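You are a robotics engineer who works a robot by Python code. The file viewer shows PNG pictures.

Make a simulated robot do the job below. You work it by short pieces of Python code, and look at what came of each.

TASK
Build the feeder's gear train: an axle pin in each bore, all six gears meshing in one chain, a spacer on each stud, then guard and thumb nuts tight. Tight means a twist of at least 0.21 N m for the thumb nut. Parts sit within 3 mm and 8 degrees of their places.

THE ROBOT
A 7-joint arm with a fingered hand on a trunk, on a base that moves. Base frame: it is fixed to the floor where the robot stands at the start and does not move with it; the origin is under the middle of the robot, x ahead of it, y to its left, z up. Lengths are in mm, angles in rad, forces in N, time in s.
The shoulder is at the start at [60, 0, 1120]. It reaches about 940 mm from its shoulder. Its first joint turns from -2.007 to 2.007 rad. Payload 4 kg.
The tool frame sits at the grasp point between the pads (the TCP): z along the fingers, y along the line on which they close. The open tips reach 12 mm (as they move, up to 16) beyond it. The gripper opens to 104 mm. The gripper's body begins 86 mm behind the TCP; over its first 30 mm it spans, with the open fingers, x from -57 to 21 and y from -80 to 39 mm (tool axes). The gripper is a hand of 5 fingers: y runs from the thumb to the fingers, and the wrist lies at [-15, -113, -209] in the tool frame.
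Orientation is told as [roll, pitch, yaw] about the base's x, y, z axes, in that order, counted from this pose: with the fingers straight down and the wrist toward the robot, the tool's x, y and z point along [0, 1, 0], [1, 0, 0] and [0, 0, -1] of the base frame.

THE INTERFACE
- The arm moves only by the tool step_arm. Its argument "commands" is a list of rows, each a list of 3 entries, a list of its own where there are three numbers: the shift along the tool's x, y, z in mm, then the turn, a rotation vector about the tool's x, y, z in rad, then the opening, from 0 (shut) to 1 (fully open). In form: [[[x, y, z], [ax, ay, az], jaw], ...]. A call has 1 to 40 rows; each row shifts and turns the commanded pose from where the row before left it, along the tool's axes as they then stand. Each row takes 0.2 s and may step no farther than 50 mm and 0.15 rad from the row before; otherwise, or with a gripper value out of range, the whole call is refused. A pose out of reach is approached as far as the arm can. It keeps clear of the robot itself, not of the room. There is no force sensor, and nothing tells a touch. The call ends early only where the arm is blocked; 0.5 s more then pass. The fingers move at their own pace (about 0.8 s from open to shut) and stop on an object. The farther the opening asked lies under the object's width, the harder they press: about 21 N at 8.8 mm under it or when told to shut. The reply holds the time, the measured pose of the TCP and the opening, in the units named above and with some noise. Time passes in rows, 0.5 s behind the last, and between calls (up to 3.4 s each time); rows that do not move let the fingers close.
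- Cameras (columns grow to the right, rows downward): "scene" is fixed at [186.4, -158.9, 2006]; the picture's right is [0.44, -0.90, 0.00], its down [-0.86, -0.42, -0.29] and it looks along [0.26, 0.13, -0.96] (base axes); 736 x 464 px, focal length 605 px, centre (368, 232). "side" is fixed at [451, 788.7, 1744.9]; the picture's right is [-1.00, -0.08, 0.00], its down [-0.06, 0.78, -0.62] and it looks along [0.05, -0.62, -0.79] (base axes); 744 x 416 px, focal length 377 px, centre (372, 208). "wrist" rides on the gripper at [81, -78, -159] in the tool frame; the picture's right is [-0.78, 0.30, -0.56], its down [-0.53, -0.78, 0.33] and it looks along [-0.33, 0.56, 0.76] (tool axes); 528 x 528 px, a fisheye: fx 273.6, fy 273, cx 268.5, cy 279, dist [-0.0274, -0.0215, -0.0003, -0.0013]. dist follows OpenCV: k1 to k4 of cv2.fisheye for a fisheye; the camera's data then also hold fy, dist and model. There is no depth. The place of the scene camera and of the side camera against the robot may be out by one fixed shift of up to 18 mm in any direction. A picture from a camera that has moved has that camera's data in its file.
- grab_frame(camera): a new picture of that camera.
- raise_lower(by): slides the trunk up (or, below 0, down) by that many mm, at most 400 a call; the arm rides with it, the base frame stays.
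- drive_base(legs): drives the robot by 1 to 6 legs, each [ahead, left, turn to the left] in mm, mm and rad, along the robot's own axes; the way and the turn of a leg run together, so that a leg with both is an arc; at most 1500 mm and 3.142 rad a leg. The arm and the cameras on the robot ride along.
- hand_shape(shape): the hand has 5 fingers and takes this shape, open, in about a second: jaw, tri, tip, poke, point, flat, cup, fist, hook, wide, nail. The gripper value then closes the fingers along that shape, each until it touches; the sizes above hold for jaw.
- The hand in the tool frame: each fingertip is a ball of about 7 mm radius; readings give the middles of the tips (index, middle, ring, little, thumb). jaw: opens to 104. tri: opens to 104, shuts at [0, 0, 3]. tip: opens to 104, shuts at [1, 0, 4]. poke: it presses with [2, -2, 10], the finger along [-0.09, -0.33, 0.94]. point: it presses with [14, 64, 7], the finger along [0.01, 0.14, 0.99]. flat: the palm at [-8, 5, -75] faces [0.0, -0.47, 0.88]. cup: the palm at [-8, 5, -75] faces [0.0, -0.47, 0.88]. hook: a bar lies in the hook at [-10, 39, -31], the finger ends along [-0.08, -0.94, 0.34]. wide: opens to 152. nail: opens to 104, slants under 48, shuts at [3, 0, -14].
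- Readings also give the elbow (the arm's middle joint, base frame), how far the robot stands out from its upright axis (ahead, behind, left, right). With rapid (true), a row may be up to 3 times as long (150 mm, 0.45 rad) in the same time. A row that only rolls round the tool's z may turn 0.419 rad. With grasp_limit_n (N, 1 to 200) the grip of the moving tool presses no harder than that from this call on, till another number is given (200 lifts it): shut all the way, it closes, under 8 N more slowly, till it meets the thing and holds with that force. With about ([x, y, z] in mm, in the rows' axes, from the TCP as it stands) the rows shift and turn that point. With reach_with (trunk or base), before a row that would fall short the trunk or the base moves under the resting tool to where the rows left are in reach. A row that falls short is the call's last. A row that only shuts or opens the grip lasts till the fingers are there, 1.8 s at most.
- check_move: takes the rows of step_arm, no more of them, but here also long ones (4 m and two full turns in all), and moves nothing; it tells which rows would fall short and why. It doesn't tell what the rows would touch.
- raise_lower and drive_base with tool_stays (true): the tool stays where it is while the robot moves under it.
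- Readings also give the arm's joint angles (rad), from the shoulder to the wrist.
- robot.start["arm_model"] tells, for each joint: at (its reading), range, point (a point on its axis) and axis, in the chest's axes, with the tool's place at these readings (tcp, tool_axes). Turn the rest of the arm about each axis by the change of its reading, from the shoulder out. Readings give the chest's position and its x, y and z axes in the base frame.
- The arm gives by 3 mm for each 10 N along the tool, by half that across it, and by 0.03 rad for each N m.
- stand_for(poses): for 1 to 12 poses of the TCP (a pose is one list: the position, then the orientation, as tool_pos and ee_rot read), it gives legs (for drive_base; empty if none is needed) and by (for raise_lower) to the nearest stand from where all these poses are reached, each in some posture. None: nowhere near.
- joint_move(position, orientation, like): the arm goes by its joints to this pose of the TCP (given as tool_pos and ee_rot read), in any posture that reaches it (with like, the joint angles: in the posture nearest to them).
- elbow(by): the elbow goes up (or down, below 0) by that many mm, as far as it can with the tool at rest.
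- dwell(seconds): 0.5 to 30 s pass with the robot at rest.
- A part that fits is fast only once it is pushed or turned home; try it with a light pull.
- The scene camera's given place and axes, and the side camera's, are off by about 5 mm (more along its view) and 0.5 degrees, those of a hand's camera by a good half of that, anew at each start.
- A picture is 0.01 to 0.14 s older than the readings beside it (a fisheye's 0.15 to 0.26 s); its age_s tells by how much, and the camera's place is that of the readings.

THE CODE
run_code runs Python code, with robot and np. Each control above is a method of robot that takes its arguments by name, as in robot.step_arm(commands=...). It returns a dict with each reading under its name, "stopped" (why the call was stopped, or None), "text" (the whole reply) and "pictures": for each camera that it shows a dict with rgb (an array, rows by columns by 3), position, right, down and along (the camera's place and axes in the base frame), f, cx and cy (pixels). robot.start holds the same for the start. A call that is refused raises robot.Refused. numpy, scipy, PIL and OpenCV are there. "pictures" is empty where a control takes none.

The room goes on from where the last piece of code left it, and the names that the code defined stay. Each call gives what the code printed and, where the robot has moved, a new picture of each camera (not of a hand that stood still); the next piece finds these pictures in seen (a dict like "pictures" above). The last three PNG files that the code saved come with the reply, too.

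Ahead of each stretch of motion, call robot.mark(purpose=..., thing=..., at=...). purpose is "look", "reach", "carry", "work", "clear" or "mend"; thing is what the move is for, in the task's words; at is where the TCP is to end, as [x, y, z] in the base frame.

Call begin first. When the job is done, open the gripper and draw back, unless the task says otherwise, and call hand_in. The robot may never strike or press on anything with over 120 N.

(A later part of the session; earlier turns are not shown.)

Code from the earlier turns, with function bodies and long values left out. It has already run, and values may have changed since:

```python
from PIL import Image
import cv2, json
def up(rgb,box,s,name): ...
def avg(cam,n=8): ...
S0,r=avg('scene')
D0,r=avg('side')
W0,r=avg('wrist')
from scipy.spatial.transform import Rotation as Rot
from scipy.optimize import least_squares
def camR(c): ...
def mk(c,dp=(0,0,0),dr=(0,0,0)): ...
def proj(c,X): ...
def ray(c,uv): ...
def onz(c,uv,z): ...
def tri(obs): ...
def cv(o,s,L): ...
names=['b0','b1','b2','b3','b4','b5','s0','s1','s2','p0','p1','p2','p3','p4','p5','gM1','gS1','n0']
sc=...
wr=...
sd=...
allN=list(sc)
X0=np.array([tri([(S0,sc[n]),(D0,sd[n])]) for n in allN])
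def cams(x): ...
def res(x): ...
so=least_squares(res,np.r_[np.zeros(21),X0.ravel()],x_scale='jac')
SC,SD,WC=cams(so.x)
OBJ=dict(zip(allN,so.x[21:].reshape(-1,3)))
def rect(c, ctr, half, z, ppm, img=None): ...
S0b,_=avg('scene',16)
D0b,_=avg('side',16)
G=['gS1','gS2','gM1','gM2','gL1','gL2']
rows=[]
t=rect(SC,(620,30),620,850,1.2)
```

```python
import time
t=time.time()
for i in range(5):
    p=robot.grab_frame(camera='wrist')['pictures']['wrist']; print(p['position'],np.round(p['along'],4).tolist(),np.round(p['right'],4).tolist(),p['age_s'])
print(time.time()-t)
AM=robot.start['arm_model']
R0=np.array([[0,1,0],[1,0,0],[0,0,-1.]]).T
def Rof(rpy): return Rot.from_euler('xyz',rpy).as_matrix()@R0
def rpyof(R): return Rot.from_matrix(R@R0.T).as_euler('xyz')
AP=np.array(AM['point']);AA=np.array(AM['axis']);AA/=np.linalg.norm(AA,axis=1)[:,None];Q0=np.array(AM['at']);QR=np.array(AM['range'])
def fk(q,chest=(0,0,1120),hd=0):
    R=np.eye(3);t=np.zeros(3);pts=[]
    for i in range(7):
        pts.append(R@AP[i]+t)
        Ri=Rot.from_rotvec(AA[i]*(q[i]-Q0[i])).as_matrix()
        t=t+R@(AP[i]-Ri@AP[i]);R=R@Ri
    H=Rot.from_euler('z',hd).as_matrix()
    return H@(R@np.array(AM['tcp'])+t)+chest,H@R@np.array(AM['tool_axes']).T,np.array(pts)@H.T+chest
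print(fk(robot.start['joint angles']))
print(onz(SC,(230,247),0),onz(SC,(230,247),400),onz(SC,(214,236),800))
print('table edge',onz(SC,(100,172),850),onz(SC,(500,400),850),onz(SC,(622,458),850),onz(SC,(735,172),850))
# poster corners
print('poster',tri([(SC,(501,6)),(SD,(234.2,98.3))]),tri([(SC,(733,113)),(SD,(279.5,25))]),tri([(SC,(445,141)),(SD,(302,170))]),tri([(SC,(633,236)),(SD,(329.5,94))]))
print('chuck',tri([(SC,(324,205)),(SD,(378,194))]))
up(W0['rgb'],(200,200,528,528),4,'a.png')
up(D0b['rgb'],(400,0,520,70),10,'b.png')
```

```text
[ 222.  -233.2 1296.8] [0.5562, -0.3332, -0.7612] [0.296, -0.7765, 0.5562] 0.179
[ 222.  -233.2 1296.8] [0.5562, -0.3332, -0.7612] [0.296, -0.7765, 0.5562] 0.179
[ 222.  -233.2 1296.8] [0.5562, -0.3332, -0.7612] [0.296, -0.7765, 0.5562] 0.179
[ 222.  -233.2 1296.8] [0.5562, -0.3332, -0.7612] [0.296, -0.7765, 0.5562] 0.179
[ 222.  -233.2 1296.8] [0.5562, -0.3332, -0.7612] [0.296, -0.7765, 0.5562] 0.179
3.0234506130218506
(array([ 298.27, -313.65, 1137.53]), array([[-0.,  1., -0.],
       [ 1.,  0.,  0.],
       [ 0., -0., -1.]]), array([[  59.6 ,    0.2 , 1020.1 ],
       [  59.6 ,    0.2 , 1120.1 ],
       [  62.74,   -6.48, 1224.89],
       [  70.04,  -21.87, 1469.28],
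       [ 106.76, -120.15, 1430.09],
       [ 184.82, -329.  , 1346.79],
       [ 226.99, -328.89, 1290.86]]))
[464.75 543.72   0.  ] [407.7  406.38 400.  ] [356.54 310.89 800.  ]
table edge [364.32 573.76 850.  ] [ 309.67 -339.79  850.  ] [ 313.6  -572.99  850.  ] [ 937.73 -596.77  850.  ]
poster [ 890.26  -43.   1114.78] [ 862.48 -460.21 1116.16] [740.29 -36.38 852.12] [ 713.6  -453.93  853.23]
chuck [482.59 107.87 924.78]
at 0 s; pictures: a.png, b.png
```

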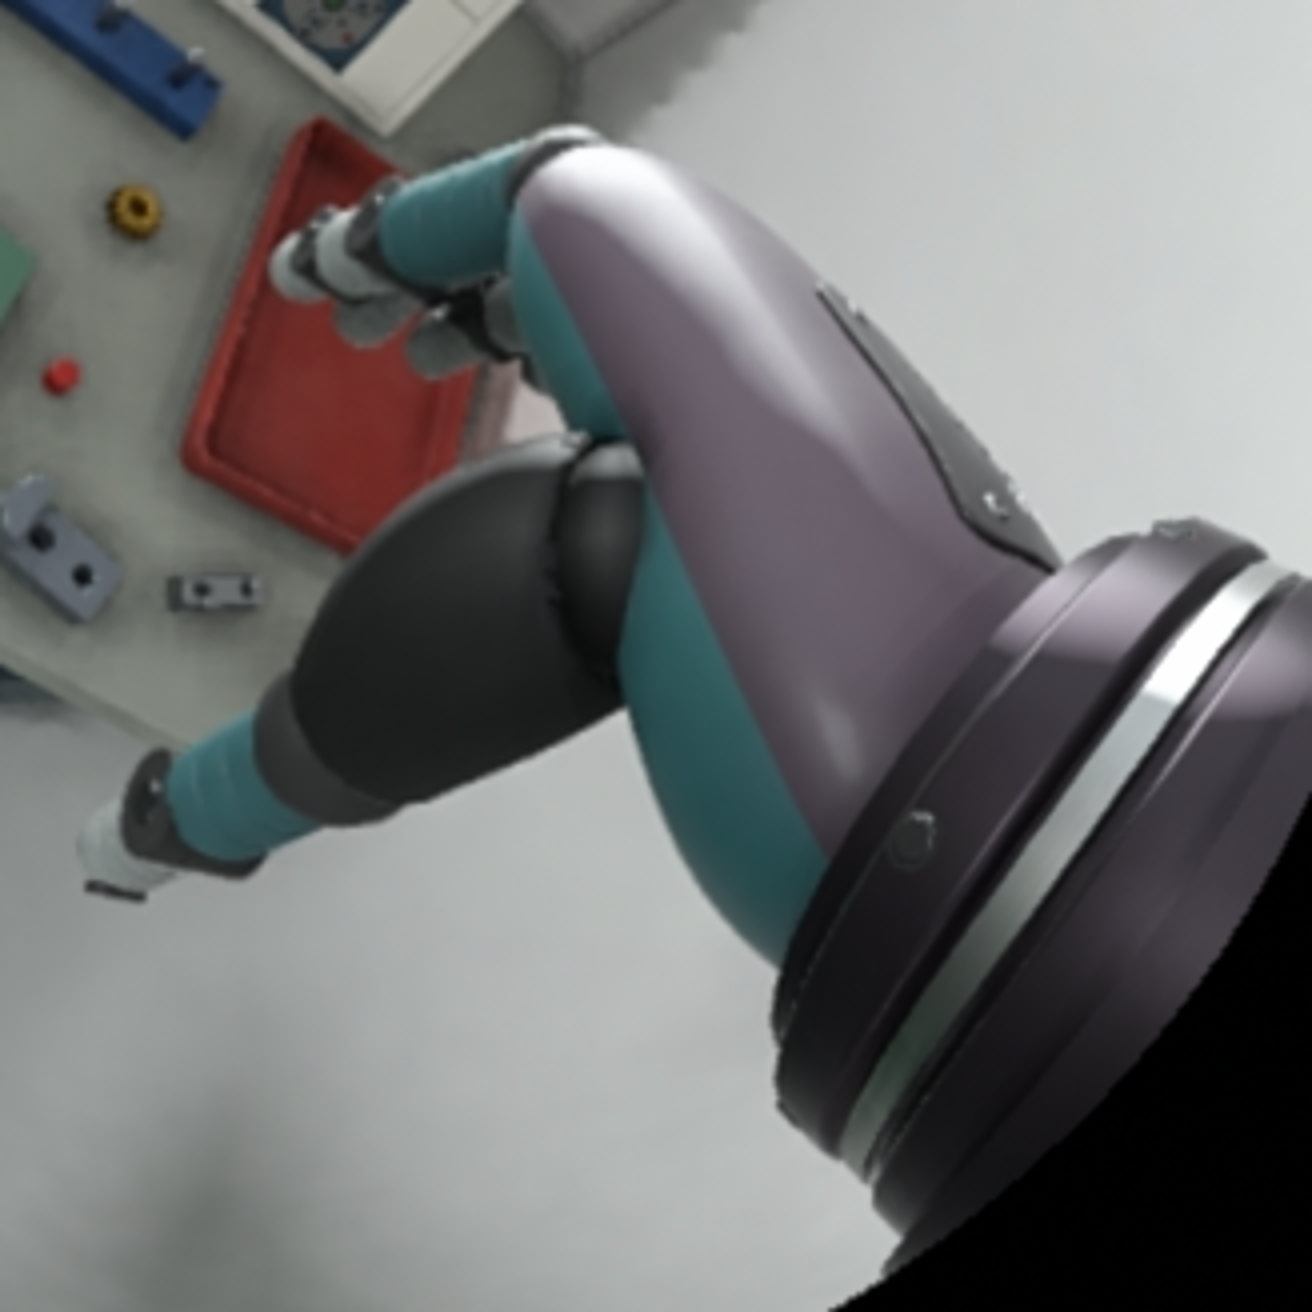

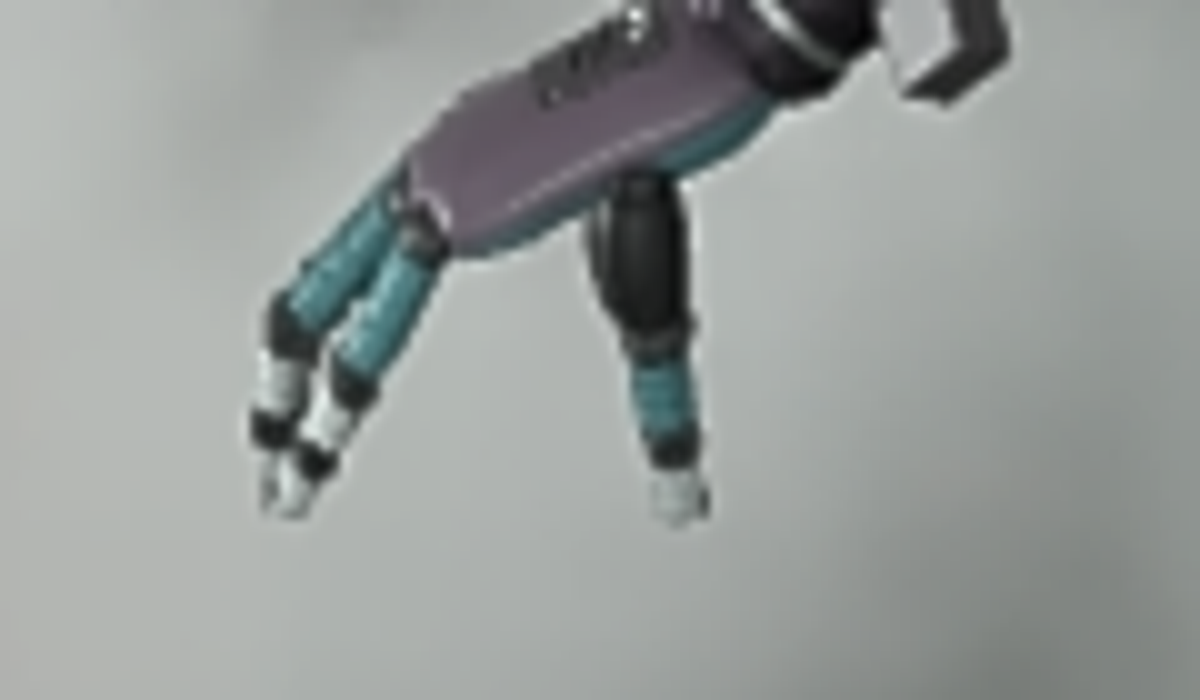

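```python
class St: pass
st=St(); st.p=np.array([300.,-314.4,1137.3]); st.R=Rof([0,0,0]); st.j=1.0; st.last=robot.start
LOG=[]; WP=[]
def show(r):
    print('t',r.get('clock'),'pos',r.get('tool_pos'),'rot',r.get('ee_rot'),'w',r.get('gripper_width'),'stop',r.get('stopped'),'| cmd',st.p,np.round(rpyof(st.R),3).tolist())
    print('   tips',r.get('fingertips'),'q',r.get('joint angles'),'chest',r.get('chest position'))
def rows_to(poses,p=None,R=None):
    p=st.p.copy() if p is None else p; R=st.R.copy() if R is None else R; rows=[]
    for P_,R_,j in poses:
        d=R.T@(P_-p); a=Rot.from_matrix(R.T@R_).as_rotvec()
        rows.append([[float(x) for x in d],[float(x) for x in a],float(np.clip(j,0,1))]); p=P_;R=R_
    return rows
def run(poses,quiet=False,**kw):
    for i in range(0,len(poses),40):
        ch=poses[i:i+40]
        r=robot.step_arm(commands=rows_to(ch),**kw)
        st.p,st.R,st.j=np.array(ch[-1][0],float),ch[-1][1],ch[-1][2]; st.last=r
        LOG.append((st.p.copy(),st.R.copy(),st.j,{k:v for k,v in r.items() if k!='pictures'}))
        if r['stopped']: print('STOPPED',r['text']); break
    if not quiet: show(r)
    return r
def path(wps,v=42,w=0.13,blend=25,p=None,R=None,j=None,acc=16):
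    # wps: list of (pos, R or None, jaw or None); corners rounded, eased speed
    P_=[st.p.copy() if p is None else np.array(p,float)];Rs=[st.R if R is None else R];J=[st.j if j is None else j]
    for a,b,c in wps: P_.append(np.array(a,float));Rs.append(Rs[-1] if b is None else b);J.append(J[-1] if c is None else c)
    D=[]
    for i in range(len(P_)-1):
        rv=Rot.from_matrix(Rs[i+1]@Rs[i].T).as_rotvec()
        n=max(2,int(max(np.linalg.norm(P_[i+1]-P_[i]),np.linalg.norm(rv)*v/w)))
        for s in np.arange(n)/n:
            Rm=Rot.from_rotvec(rv*s).as_matrix()@Rs[i]
            D.append(np.r_[P_[i]+(P_[i+1]-P_[i])*s,rpyof(Rm),J[i]+(J[i+1]-J[i])*s])
    D.append(np.r_[P_[-1],rpyof(Rs[-1]),J[-1]]);D=np.array(D);D[:,5]=np.unwrap(D[:,5])
    E=D.copy()
    for i in range(len(D)):
        k=int(min(blend,i,len(D)-1-i)); E[i]=D[i-k:i+k+1].mean(0)
    ds=np.maximum(np.linalg.norm(np.diff(E[:,:3],axis=0),axis=1),np.linalg.norm(np.diff(E[:,3:6],axis=0),axis=1)*v/w)+1e-6
    S=np.r_[0,np.cumsum(ds)];L=S[-1]
    n=1
    while True:
        sp=np.minimum(v,acc*np.minimum(np.arange(1,n+1),np.arange(n,0,-1)))
        if sp.sum()>=L: break
        n+=1
    ss=np.cumsum(sp)/sp.sum()*L
    out=[]
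    for s in ss:
        e=np.array([np.interp(s,S,E[:,k]) for k in range(7)]); out.append((e[:3],Rof(e[3:6]),e[6]))
    out[-1]=(P_[-1],Rs[-1],J[-1])
    return out
def Y(a,r=0,p=0): return Rof([r,p,a])
def wshot(tag,n=4):
    q,_=avg('wrist',n); q['tag']=tag; q['cmd']=(st.p.copy(),st.R.copy()); q['read']={k:v for k,v in st.last.items() if k!='pictures'}; WP.append(q); return q
W0['tag']='start';W0['cmd']=(st.p.copy(),st.R.copy());W0['read']={k:v for k,v in robot.start.items() if k!='pictures'};WP.append(W0)
robot.mark(purpose='reach',thing='axle pin',at=[636,-317,880])
r=robot.hand_shape(shape='tri'); show(r)
r=run(path([((450,-315,1030),None,0.6)]))
w=wshot('way1'); print(w['position'],np.round(camR(w).T,4))
Image.fromarray(w['rgb']).resize((1584,1584),Image.BICUBIC).save('a.png')
```

```text
t 0.9 pos [300.1, -314.6, 1136.9] rot [0.0, 0.0, -0.002] w 102.2 stop None | cmd [ 300.  -314.4 1137.3] [0.0, 0.0, 0.0]
   tips [[8.8, 58.2, 2.7], [-8.9, 59.3, 3.7], [-24.8, -7.1, -52.2], [-37.2, -7.9, -55.9], [0.2, -59.6, 2.5]] q [1.124, 0.07, -0.087, 1.859, 0.702, 1.075, -1.511] chest [-0.1, -1.2, 1119.8]
t 3.8 pos [449.4, -314.3, 1030.7] rot [0.0, 0.001, -0.002] w 61.9 stop None | cmd [ 450. -315. 1030.] [0.0, 0.0, 0.0]
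   tips [[7.9, 37.3, 4.0], [-9.6, 37.4, 4.0], [-25.0, -6.8, -56.6], [-37.2, -8.1, -61.7], [-0.1, -38.9, 2.8]] q [0.913, 0.415, 0.045, 1.763, 0.789, 0.679, -1.435] chest [1.5, -1.4, 1120.5]
[ 371.  -233.7 1189.6] [[ 0.3  -0.78  0.56]
 [-0.78 -0.54 -0.33]
 [ 0.55 -0.33 -0.76]]
at 4 s; pictures: scene, wrist, side, a.png
```

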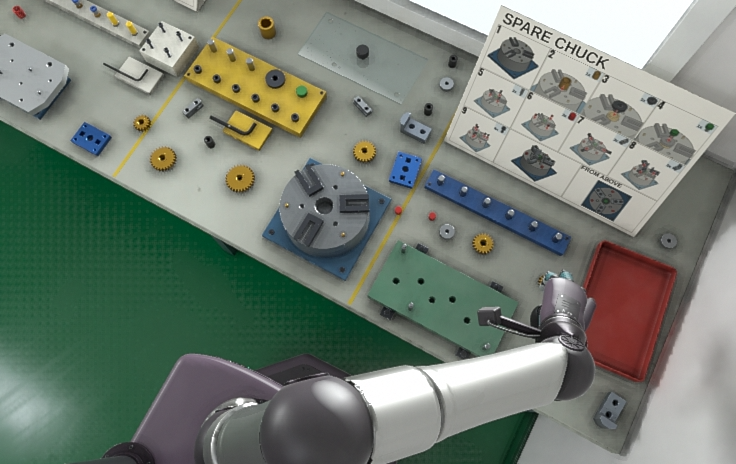

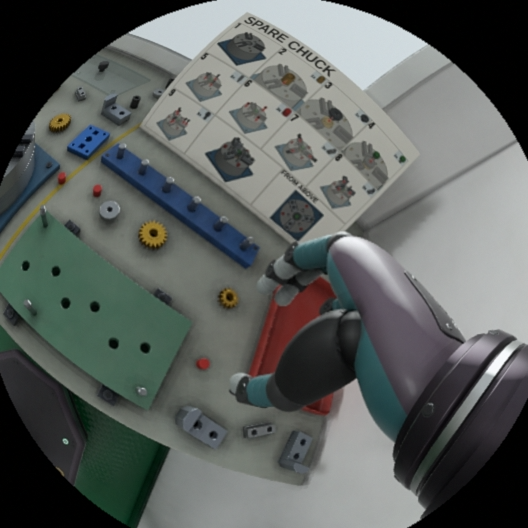

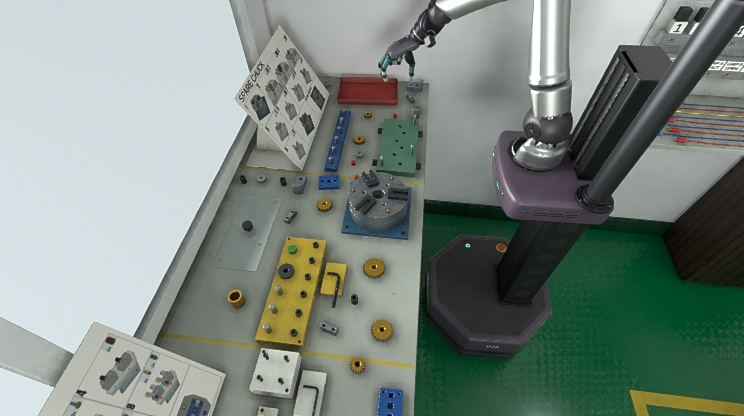

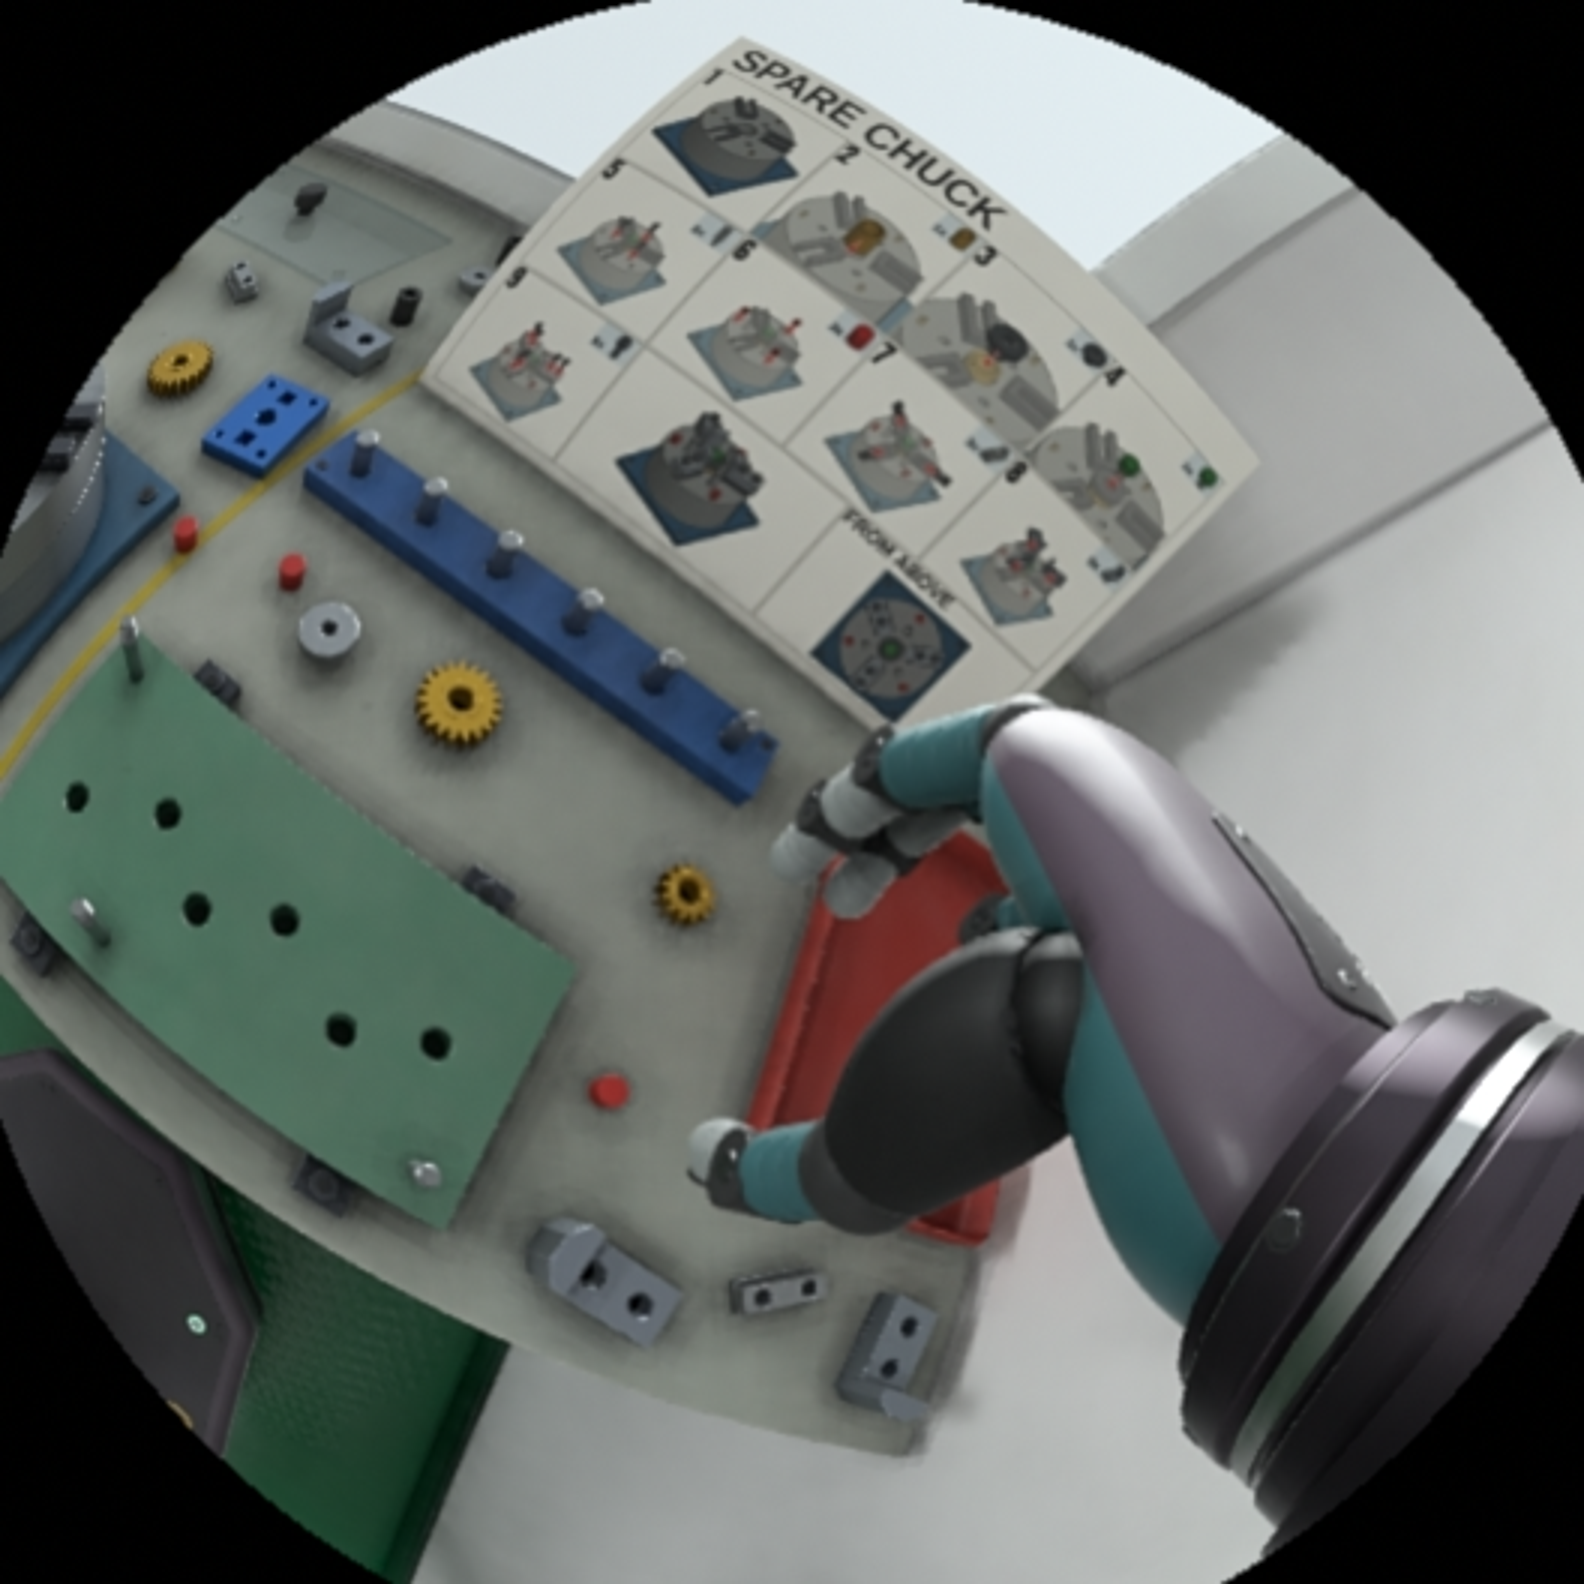

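```python
r=run(path([((560,-316,965),None,0.42)]))
w=wshot('way2'); print(w['position'],np.round(camR(w).T,4).tolist())
Image.fromarray(w['rgb']).resize((1584,1584),Image.BICUBIC).save('a.png')
r=run(path([((636,-317,920),None,0.3)]))
w=wshot('hov_p5'); print(w['position'],np.round(camR(w).T,4).tolist())
Image.fromarray(w['rgb']).resize((1584,1584),Image.BICUBIC).save('b.png')
```

```text
t 5.3 pos [558.1, -316.9, 965.8] rot [0.0, 0.001, -0.002] w 43.5 stop None | cmd [ 560. -316.  965.] [0.0, 0.0, 0.0]
   tips [[8.8, 28.8, 3.9], [-9.2, 29.3, 4.1], [-25.2, -6.3, -54.3], [-36.2, -8.4, -62.0], [1.1, -28.5, 3.2]] q [0.752, 0.707, 0.061, 1.511, 0.763, 0.545, -1.306] chest [2.0, -1.5, 1120.5]
[ 481.  -234.5 1125.1] [[0.299, -0.7759, 0.5555], [-0.7776, -0.5355, -0.3296], [0.5532, -0.3334, -0.7634]]
t 6.7 pos [633.9, -316.8, 918.9] rot [0.0, 0.001, -0.002] w 29.5 stop None | cmd [ 636. -317.  920.] [0.0, 0.0, 0.0]
   tips [[9.2, 22.5, 4.0], [-9.4, 23.6, 3.9], [-25.4, -6.8, -55.8], [-36.0, -8.2, -60.3], [0.0, -22.7, 2.4]] q [0.639, 0.923, 0.026, 1.258, 0.721, 0.531, -1.182] chest [2.2, -0.6, 1120.4]
[ 557.5 -235.3 1078.2] [[0.299, -0.7759, 0.5555], [-0.7777, -0.5355, -0.3293], [0.553, -0.3335, -0.7635]]
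at 7 s; pictures: scene, wrist, side, a.png, b.png
```

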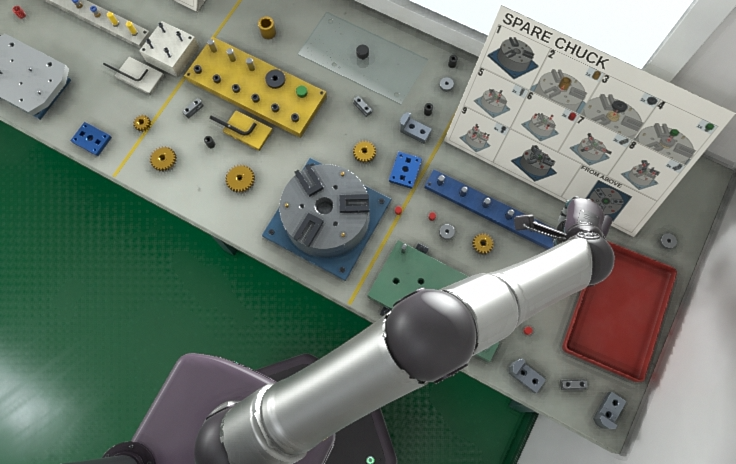

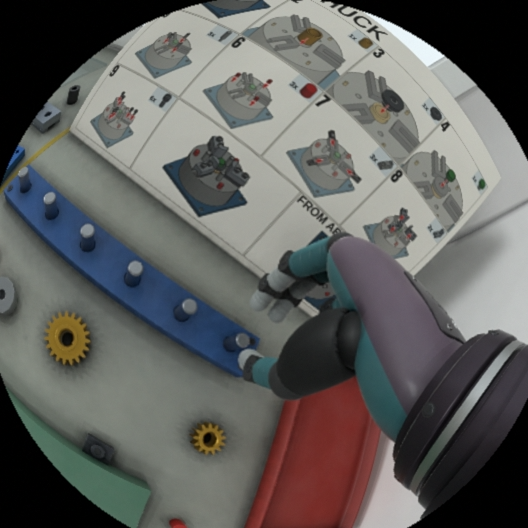

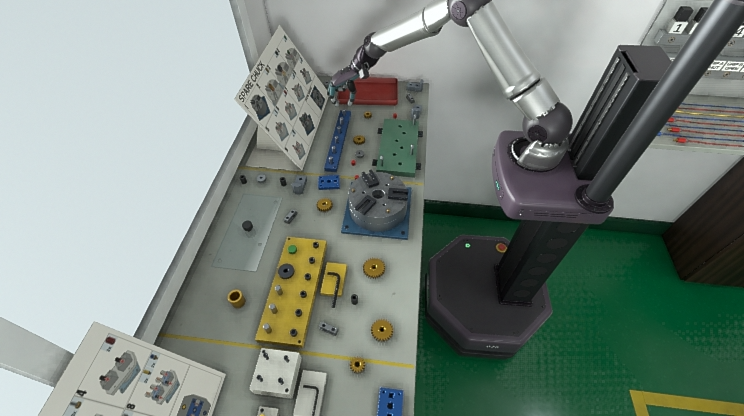

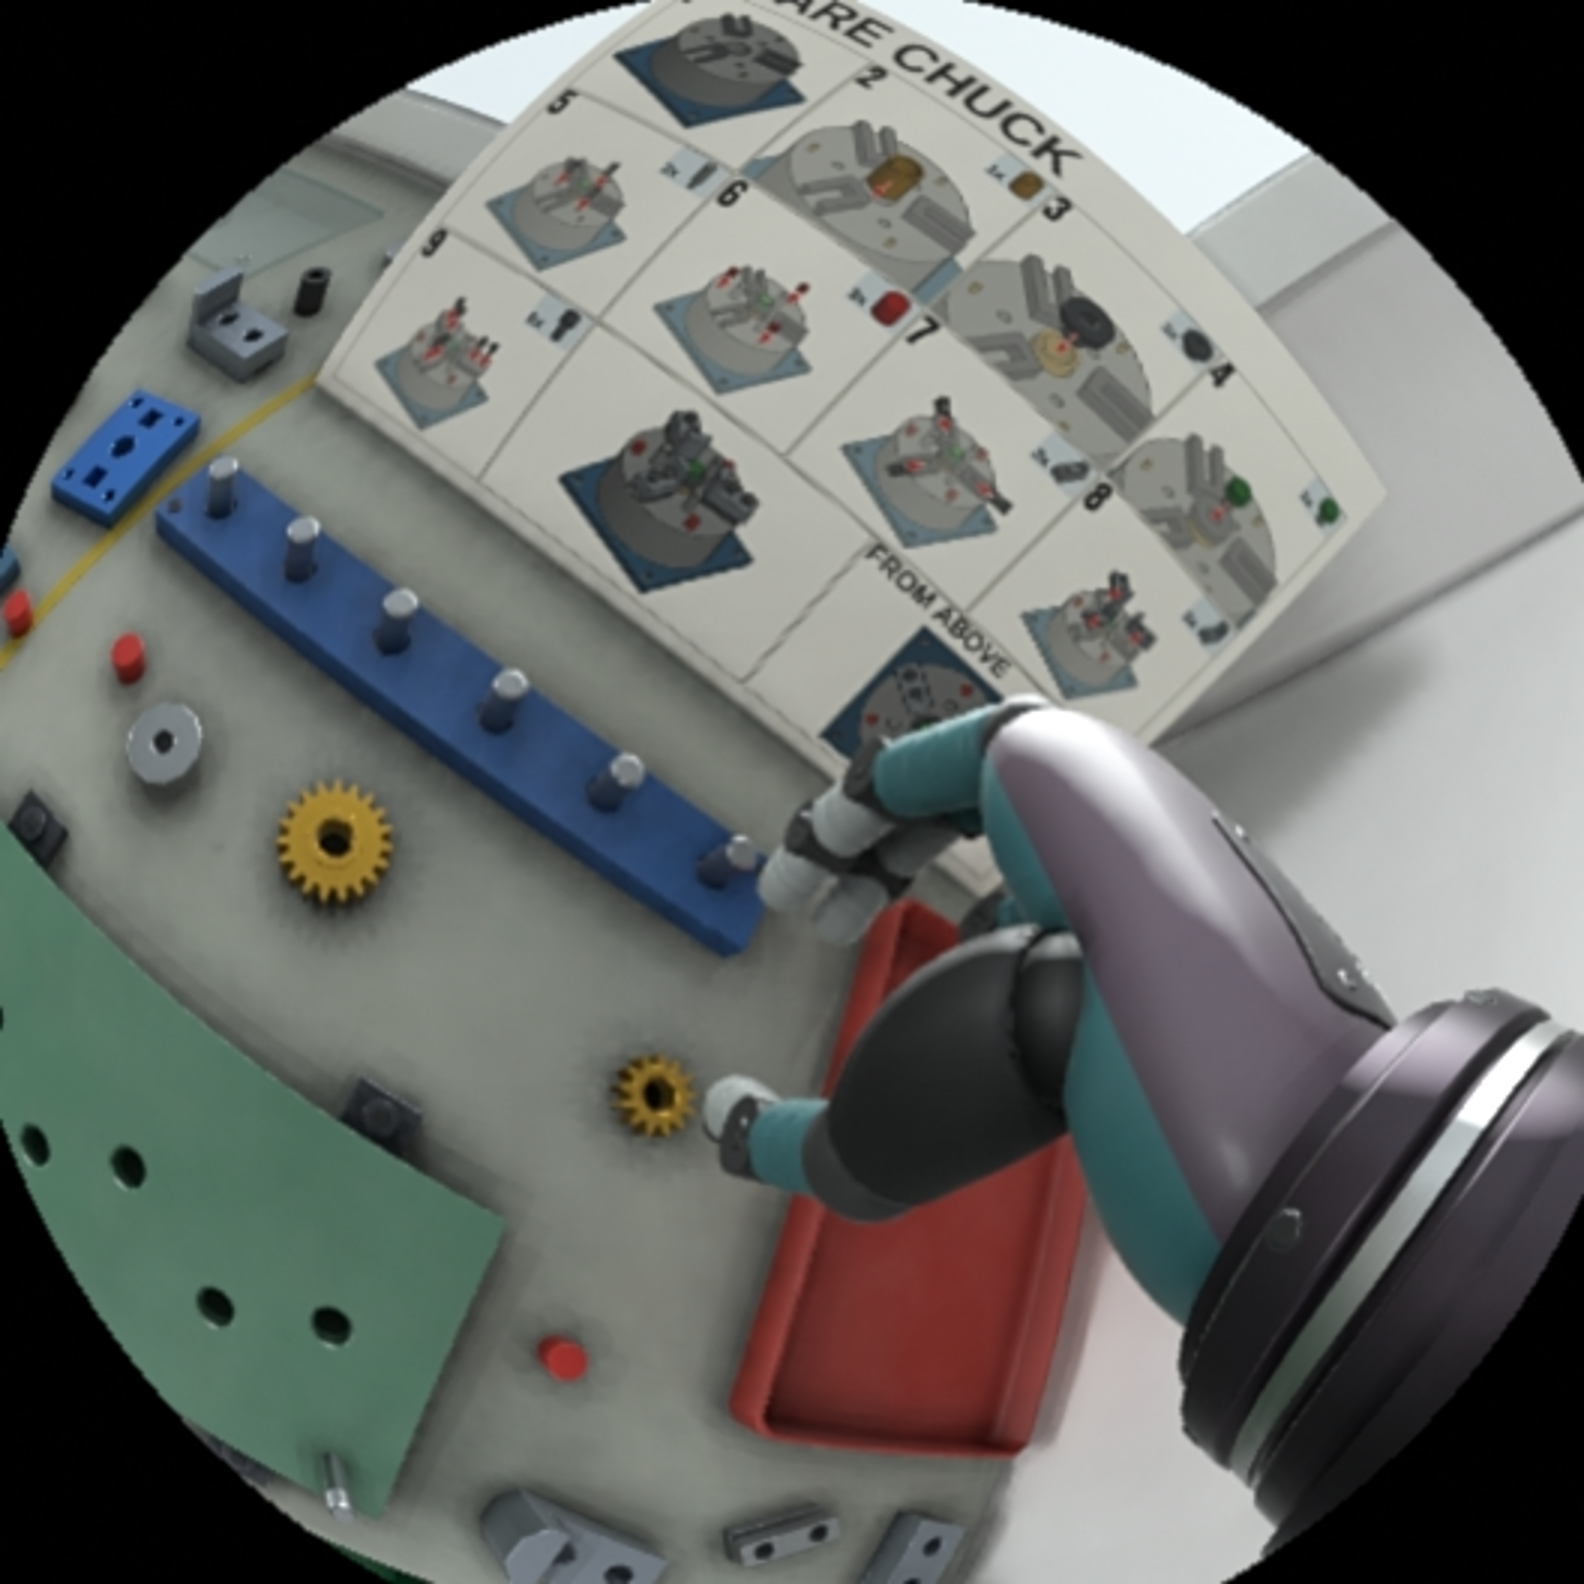

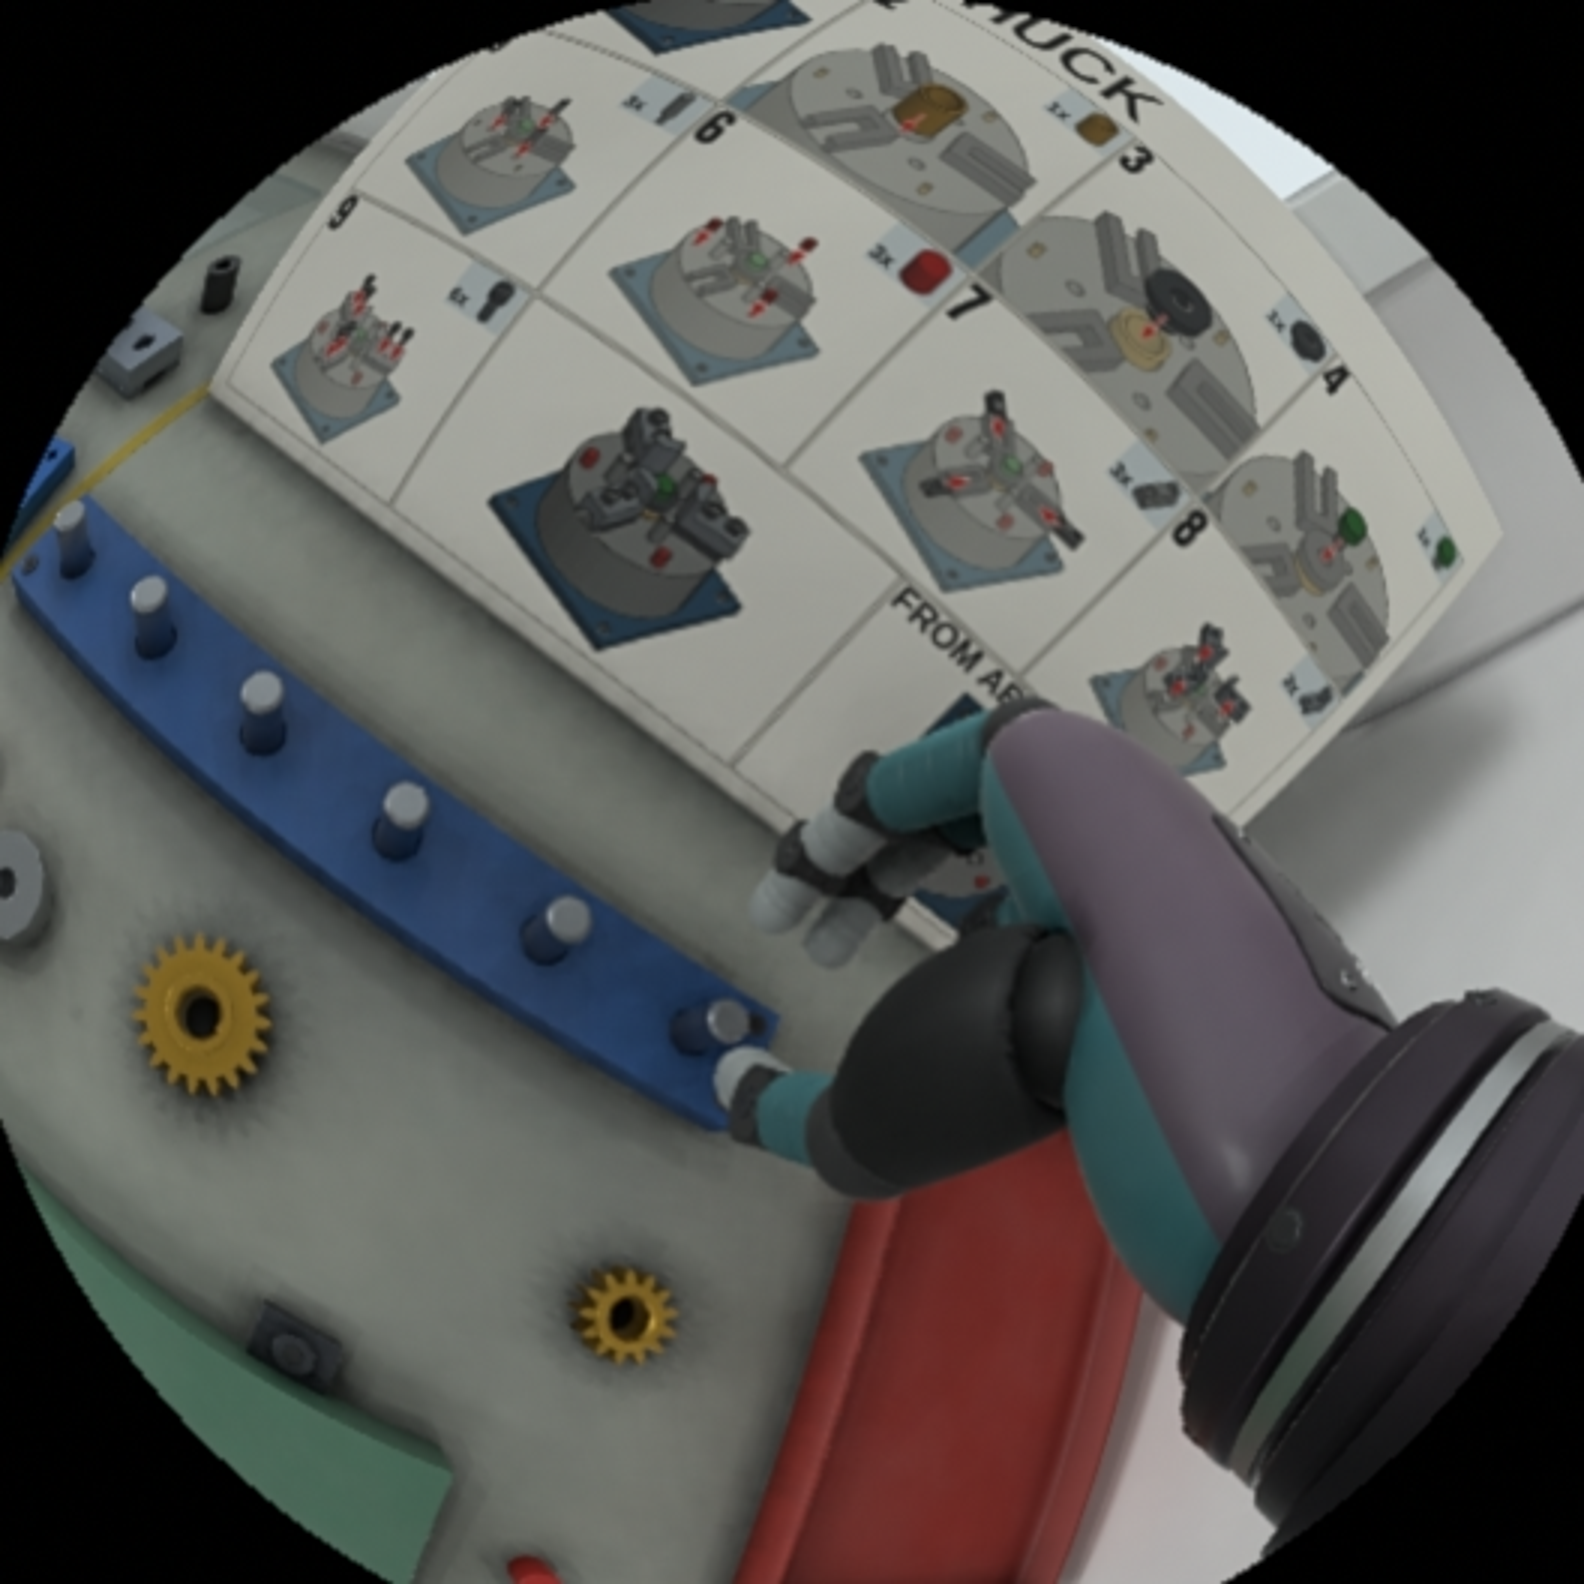

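```python
from scipy.ndimage import map_coordinates, gaussian_filter1d
def samp(c,X,img):
    uv=proj(c,X)-0.5
    return map_coordinates(img,[uv[...,1],uv[...,0]],order=3,mode='nearest')
def gray(c): return c['f32'].mean(2)
def fitcirc(c,ctr,r,img=None,sign=1,win=2.0,it=3,fixr=False,arc=None,n=48):
    img=gray(c) if img is None else img
    x,y,z=ctr; an=np.arange(n)*2*np.pi/n if arc is None else np.linspace(arc[0],arc[1],n)
    for k in range(it):
        rr=r+np.arange(-win,win+.01,.1)
        X=np.stack([x+np.outer(np.cos(an),rr),y+np.outer(np.sin(an),rr),np.full((len(an),len(rr)),z)],-1)
        g=sign*gaussian_filter1d(samp(c,X,img),2,axis=1,order=1,mode='nearest')
        i=g.argmax(1); wt=np.clip(g.max(1),1e-6,None); wt=np.minimum(wt/np.median(wt),1); e=rr[i]
        px=x+e*np.cos(an);py=y+e*np.sin(an)
        f=lambda p:(np.hypot(px-p[0],py-p[1])-(r if fixr else p[2]))*wt
        s=least_squares(f,[x,y,r],loss='soft_l1',f_scale=.15); x,y=s.x[:2]
        if not fixr: r=s.x[2]
    return np.array([x,y,z]),r,np.median(np.abs(s.fun))
def tile(ims,nc):
    while len(ims)%nc: ims.append(np.zeros_like(ims[0]))
    return np.vstack([np.hstack(ims[i:i+nc]) for i in range(0,len(ims),nc)])
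def drawc(t,ctr,half,ppm,p,r,col=(255,0,0)):
    for a in np.arange(0,6.28,.26):
        u=(half-(p[1]+r*np.sin(a)-ctr[1]))*ppm; v=(half-(p[0]+r*np.cos(a)-ctr[0]))*ppm
        cv2.circle(t,(int(u),int(v)),1,col,-1)
def vis(c,X,m=250):
    uv=proj(c,X); return np.hypot(uv[0]-264,uv[1]-264)<m+22 and 6<uv[0]<522 and 6<uv[1]<522
CO={}; ims=[]
for wi,w in enumerate(WP):
    c=mk(w,so.x[15:18],so.x[18:21])
    for n in ['b0','b1','b2','b3','b4','b5','p0','p1','p2','p3','p4','p5']:
        X=OBJ[n]
        if not vis(c,X): ims.append(np.zeros((132,132,3),np.uint8)); continue
        t=rect(c,X,11,X[2],6).copy()
        p,rr,e=fitcirc(c,X,5.5 if n[0]=='b' else 4.6,img=c['f32'][...,1] if n[0]=='b' else c['f32'][...,0],sign=1 if n[0]=='b' else -1)
        drawc(t,X,11,6,p,rr); ims.append(t); print(wi,n,p-X,round(rr,2),round(e,2))
        CO[wi,n]=proj(c,p)
Image.fromarray(tile(ims,12)).save('a.png')
```

```text
0 b0 [-0.48 -0.59  0.  ] 5.82 0.21
0 b1 [ 0.07 -1.02  0.  ] 6.0 0.1
0 b2 [-0.3  -0.62  0.  ] 5.89 0.21
0 b3 [-0.52 -0.71  0.  ] 5.83 0.18
0 b4 [ 0.04 -0.64  0.  ] 6.11 0.19
0 b5 [-0.36 -0.57  0.  ] 5.86 0.11
0 p0 [0.38 0.62 0.  ] 6.4 0.34
0 p1 [ 0.89 -0.09  0.  ] 6.06 0.49
0 p2 [0.85 0.67 0.  ] 7.07 0.48
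0 p3 [ 0.18 -0.97  0.  ] 6.11 0.4
0 p4 [ 0.2  -0.84  0.  ] 6.98 0.48
0 p5 [-0.52  0.06  0.  ] 5.3 0.42
1 b0 [-3.92 -0.2   0.  ] 6.16 0.22
1 b1 [-3.6  -0.23  0.  ] 6.16 0.13
1 b2 [-3.57  0.12  0.  ] 6.26 0.15
1 b3 [-3.66  0.04  0.  ] 6.15 0.09
1 b4 [-3.    0.13  0.  ] 6.32 0.13
1 b5 [-3.79 -0.15  0.  ] 6.09 0.12
1 p0 [-3.75  0.14  0.  ] 6.17 0.2
1 p1 [-3.2   0.96  0.  ] 6.14 0.37
1 p2 [-3.33  0.92  0.  ] 6.16 0.22
1 p3 [-3.16  0.13  0.  ] 6.03 0.33
1 p4 [-2.73 -0.02  0.  ] 6.06 0.3
1 p5 [-2.74 -1.32  0.  ] 6.08 0.2
2 b3 [-4.48 -0.08  0.  ] 6.2 0.07
2 b4 [-4.35 -0.04  0.  ] 6.29 0.08
2 b5 [-4.88 -0.44  0.  ] 6.24 0.06
2 p0 [-3.36  0.34  0.  ] 6.05 0.17
2 p1 [-3.32  0.95  0.  ] 6.2 0.22
2 p2 [-3.22  0.76  0.  ] 6.16 0.24
2 p3 [-3.19  0.7   0.  ] 5.85 0.29
2 p4 [-3.6  -0.49  0.  ] 6.18 0.17
2 p5 [-3.09 -1.49  0.  ] 6.46 0.16
3 p0 [-4.14  0.1   0.  ] 5.84 0.09
3 p1 [-4.11  0.6   0.  ] 5.9 0.15
3 p2 [-4.08  0.61  0.  ] 5.8 0.15
3 p3 [-4.47  0.74  0.  ] 5.69 0.17
3 p4 [-4.57 -0.08  0.  ] 5.87 0.11
3 p5 [-3.91 -1.13  0.  ] 6.22 0.13
at 7 s; pictures: a.png
```

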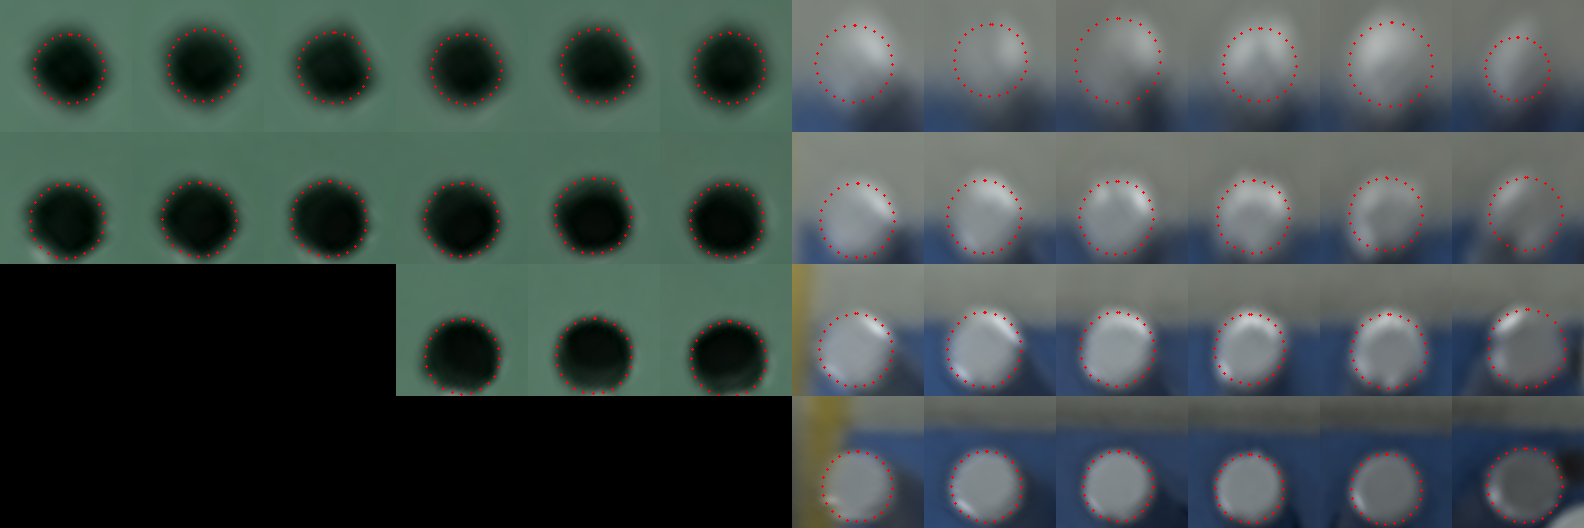

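```python
A_,B_,C_=np.array([740.29,-36.38,852.12]),np.array([713.6,-453.93,853.23]),np.array([890.26,-43.,1114.78])
eu=(B_-A_)/np.linalg.norm(B_-A_); ev=(C_-A_)-eu*((C_-A_)@eu); ev/=np.linalg.norm(ev)
def prect(c,ppm=1.5):
    U,V=np.meshgrid(np.arange(int(420*ppm))/ppm,np.arange(int(305*ppm))/ppm)
    X=A_+U[...,None]*eu+V[...,None]*ev; uv=proj(c,X)-.5
    im=cv2.remap(gray(c).astype(np.float32),uv[...,0].astype(np.float32),uv[...,1].astype(np.float32),cv2.INTER_CUBIC)
    return im,uv
# hand mask in wrist picture (generous)
HM=np.ones((528,528),np.uint8)*255
cv2.fillPoly(HM,[np.array([(335,222),(375,235),(470,320),(528,320),(528,528),(390,528),(380,420),(250,425),(215,430),(215,340),(240,290),(262,250)])],0)
yy,xx=np.mgrid[:528,:528]; HM[np.hypot(xx-268,yy-279)>272]=0; HM[:4]=0;HM[:,:4]=0
views=[mk(w,so.x[15:18],so.x[18:21]) for w in WP]
ref,uvr=prect(views[2])
def nrm(im):
    a=cv2.GaussianBlur(im,(0,0),1.5); b=cv2.GaussianBlur(im,(0,0),10); return np.clip(128+(a-b)/(b+20)*200,0,255).astype(np.uint8)
mref=cv2.erode(cv2.remap(HM,uvr[...,0].astype(np.float32),uvr[...,1].astype(np.float32),cv2.INTER_NEAREST),np.ones((31,31)))
mref[:18]=0;mref[-18:]=0;mref[:,:18]=0;mref[:,-18:]=0
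pts=cv2.goodFeaturesToTrack(nrm(ref),45,0.05,28,mask=mref,blockSize=11)
TP={}
for wi,c in list(enumerate(views))+[('sc',SC)]:
    im,uv=prect(c)
    m=cv2.erode(cv2.remap(HM if wi!='sc' else np.full((464,736),255,np.uint8),uv[...,0].astype(np.float32),uv[...,1].astype(np.float32),cv2.INTER_NEAREST),np.ones((31,31)))
    q,s_,e=cv2.calcOpticalFlowPyrLK(nrm(ref),nrm(im),pts,None,winSize=(31,31),maxLevel=2)
    k=0
    for i,(a,ok) in enumerate(zip(q[:,0],s_[:,0])):
        if ok and 0<a[0]<629 and 0<a[1]<456 and m[int(a[1]),int(a[0])] and np.linalg.norm(a-pts[i,0])<14:
            TP[wi,'t%d'%i]=proj(c,A_+a[0]/1.5*eu+a[1]/1.5*ev);k+=1
    print(wi,k,np.median(q[:,0]-pts[:,0],0))
PT={'t%d'%i:A_+a[0]/1.5*eu+a[1]/1.5*ev for i,a in enumerate(pts[:,0])}
OBS={}
for k,v in CO.items():
    if k[1][0]=='b': OBS[k]=(v,.15)
    elif k[0]>0: OBS[k]=(v,.35)
for k,v in TP.items(): OBS[k]=(v,.25)
for n in allN:
    OBS['sc',n]=(sc[n],.35);OBS['sd',n]=(sd[n],.4)
for n in wr:
    if n[0] not in 'bp': OBS[0,n]=(wr[n],.5)
for wi,d in {1:dict(gM1=(461,698),gS1=(690,889),n0=(329,627),gM2=(180,360),sp0=(411,293),s0=(130,622),s1=(81,908),s2=(426,1174),knob=(312,191)),2:dict(gM1=(335,838),gS1=(658,1094),n0=(163,740),sp0=(316,274),s2=(339,1506)),3:dict(gM1=(201,1013),gS1=(629,1317),sp0=(226,263))}.items():
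    for n,uv in d.items(): OBS[wi,n]=(np.array(uv)/3,.5)
PTS=dict(OBJ);PTS.update(PT)
def wcam(w,m,d=np.zeros(6)):
    # m: mount correction in camera axes (3 shift,3 rot) ; d: per view correction (base axes)
    Rc=camR(w); c=dict(w); R=Rot.from_rotvec(d[3:6]).as_matrix()@Rc@Rot.from_rotvec(m[3:6]).as_matrix()
    c['position']=w['position']+Rc@m[:3]+d[:3]; c['right'],c['down'],c['along']=R.T
    if len(m)>6: c['cx']=w['cx']+m[6]; c['cy']=w['cy']+m[7]
    return c
def bundle(sp=.6,sr=.002,verbose=True):
    global MNT,DV,SC,SD,PTS,XF
    N=sorted({k[1] for k in OBS}); idx={n:i for i,n in enumerate(N)}
    V=sorted({k[0] for k in OBS if not isinstance(k[0],str)}); 
    grp={v:([idx[k[1]] for k in OBS if k[0]==v],np.array([OBS[k][0] for k in OBS if k[0]==v]),np.array([OBS[k][1] for k in OBS if k[0]==v])) for v in V+['sc','sd']}
    o=23+6*len(V); bi=[idx['b%d'%i] for i in range(6)]; pi=[idx['p%d'%i] for i in range(6)]; si=[idx['s%d'%i] for i in range(3)]
    def cs(x):
        d={'sc':mk(S0b,x[0:3]+x[3:6],x[6:9]),'sd':mk(D0b,x[0:3]+x[9:12],x[12:15])}
        for i,v in enumerate(V): d[v]=wcam(WP[v],x[15:23],x[23+6*i:29+6*i])
        return d
    def res(x):
        C=cs(x);X=x[o:].reshape(-1,3);r=[]
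        for v,(ii,uv,s) in grp.items(): r.append(((proj(C[v],X[ii])-uv)/s[:,None]).ravel())
        r+=[x[0:3]/9,x[3:6]/4,x[6:9]/.006,x[9:12]/4,x[12:15]/.006,x[15:18]/2,x[18:21]/.004,x[21:23]/.4,(x[23:o].reshape(-1,6)/[sp,sp,sp,sr,sr,sr]).ravel(),(X[bi,2]-X[bi,2].mean())/.03,(X[pi,2]-X[pi,2].mean())/.1,(X[si,2]-X[si,2].mean())/.1]
        return np.concatenate(r)
    x0=np.r_[XF,np.concatenate([DV.get(v,np.zeros(6)) for v in V]),np.array([PTS[n] for n in N]).ravel()]
    s=least_squares(res,x0,x_scale='jac',loss='soft_l1',f_scale=2,max_nfev=25)
    x=s.x;XF=x[:23];MNT=x[15:23];C=cs(x);SC,SD=C['sc'],C['sd']
    for i,v in enumerate(V): DV[v]=x[23+6*i:29+6*i]
    for n in N: PTS[n]=x[o:].reshape(-1,3)[idx[n]]
    if verbose:
        print('cost',s.cost,len(s.fun),'fixed',XF[:15],'mount',MNT[:3],MNT[3:6]*1000,MNT[6:])
        for v in V: print(v,WP[v]['tag'],DV[v][:3],DV[v][3:]*1000,'rms',np.sqrt(np.mean((proj(C[v],np.array([PTS[N[i]] for i in grp[v][0]]))-grp[v][1])**2)).round(2))
XF=np.r_[so.x[:15],np.zeros(8)];DV={}
bundle()
for n in allN: print(n,PTS[n])
print([round(np.linalg.norm(PTS['b%d'%i]-PTS['b%d'%(i+1)]),2) for i in range(5)],[round(np.linalg.norm(PTS['p%d'%i]-PTS['p%d'%(i+1)]),2) for i in range(5)])
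```

```text
0 45 [1.28 0.12]
1 45 [-0.21 -1.73]
2 45 [0. 0.]
3 34 [-0.33 -1.29]
sc 45 [ 0.18 -0.3 ]
cost 39.79670699144918 742 fixed [-7.29  6.52 -3.37  0.58  0.43 -2.93  0.01  0.    0.   -1.96  0.78  2.17 -0.    0.   -0.  ] mount [ 0.43 -0.15  0.15] [-0.03 -1.75  2.55] [0.55 0.38]
0 start [-0.55  0.23  0.03] [-0.85  0.57  0.37] rms 0.13
1 way1 [ 0.61 -0.3  -0.12] [ 0.38 -1.02 -0.49] rms 0.1
2 way2 [ 0.44  0.   -0.51] [0.48 0.48 0.05] rms 0.07
3 hov_p5 [-0.46  0.04  0.66] [ 0.65 -0.02 -0.26] rms 0.12
b0 [418.77 -74.37 872.48]
b1 [ 439.29 -116.79  872.49]
b2 [ 416.1  -150.36  872.49]
b3 [ 433.56 -184.17  872.48]
b4 [ 409.7  -224.59  872.49]
b5 [ 424.83 -259.59  872.49]
s0 [478.78 -61.52 910.06]
s1 [ 383.94 -119.94  910.07]
s2 [ 376.5  -272.15  910.07]
p0 [641.6  -65.9  888.85]
p1 [ 639.4  -115.79  888.86]
p2 [ 637.37 -165.74  888.86]
p3 [ 635.36 -215.66  888.88]
p4 [ 633.14 -265.77  888.87]
p5 [ 630.95 -315.85  888.86]
gM1 [ 564.48 -193.05  863.4 ]
gS1 [ 546.   -330.22  864.15]
n0 [ 554.81 -119.9   865.22]
gM2 [637.96 102.44 864.16]
n1 [854.26  15.35 863.21]
sp0 [781.83  24.45 874.15]
sp1 [908.8   26.03 873.57]
knob [840.76 207.53 877.27]
gh0 [891.09 313.02 851.96]
gh1 [795.85 254.58 854.8 ]
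gh2 [788.82 100.9  853.68]
green [695.5  277.34 881.45]
n2 [ 726.99 -513.2   864.82]
gL1 [473.39 303.56 863.57]
gL2 [442.7  469.61 860.79]
gS2 [491.8  553.49 861.  ]
sp2 [515.27 399.67 874.11]
[np.float64(47.12), np.float64(40.8), np.float64(38.04), np.float64(46.94), np.float64(38.13)] [np.float64(49.93), np.float64(50.0), np.float64(49.96), np.float64(50.16), np.float64(50.13)]
at 7 s; pictures: none, as the robot has not moved
```

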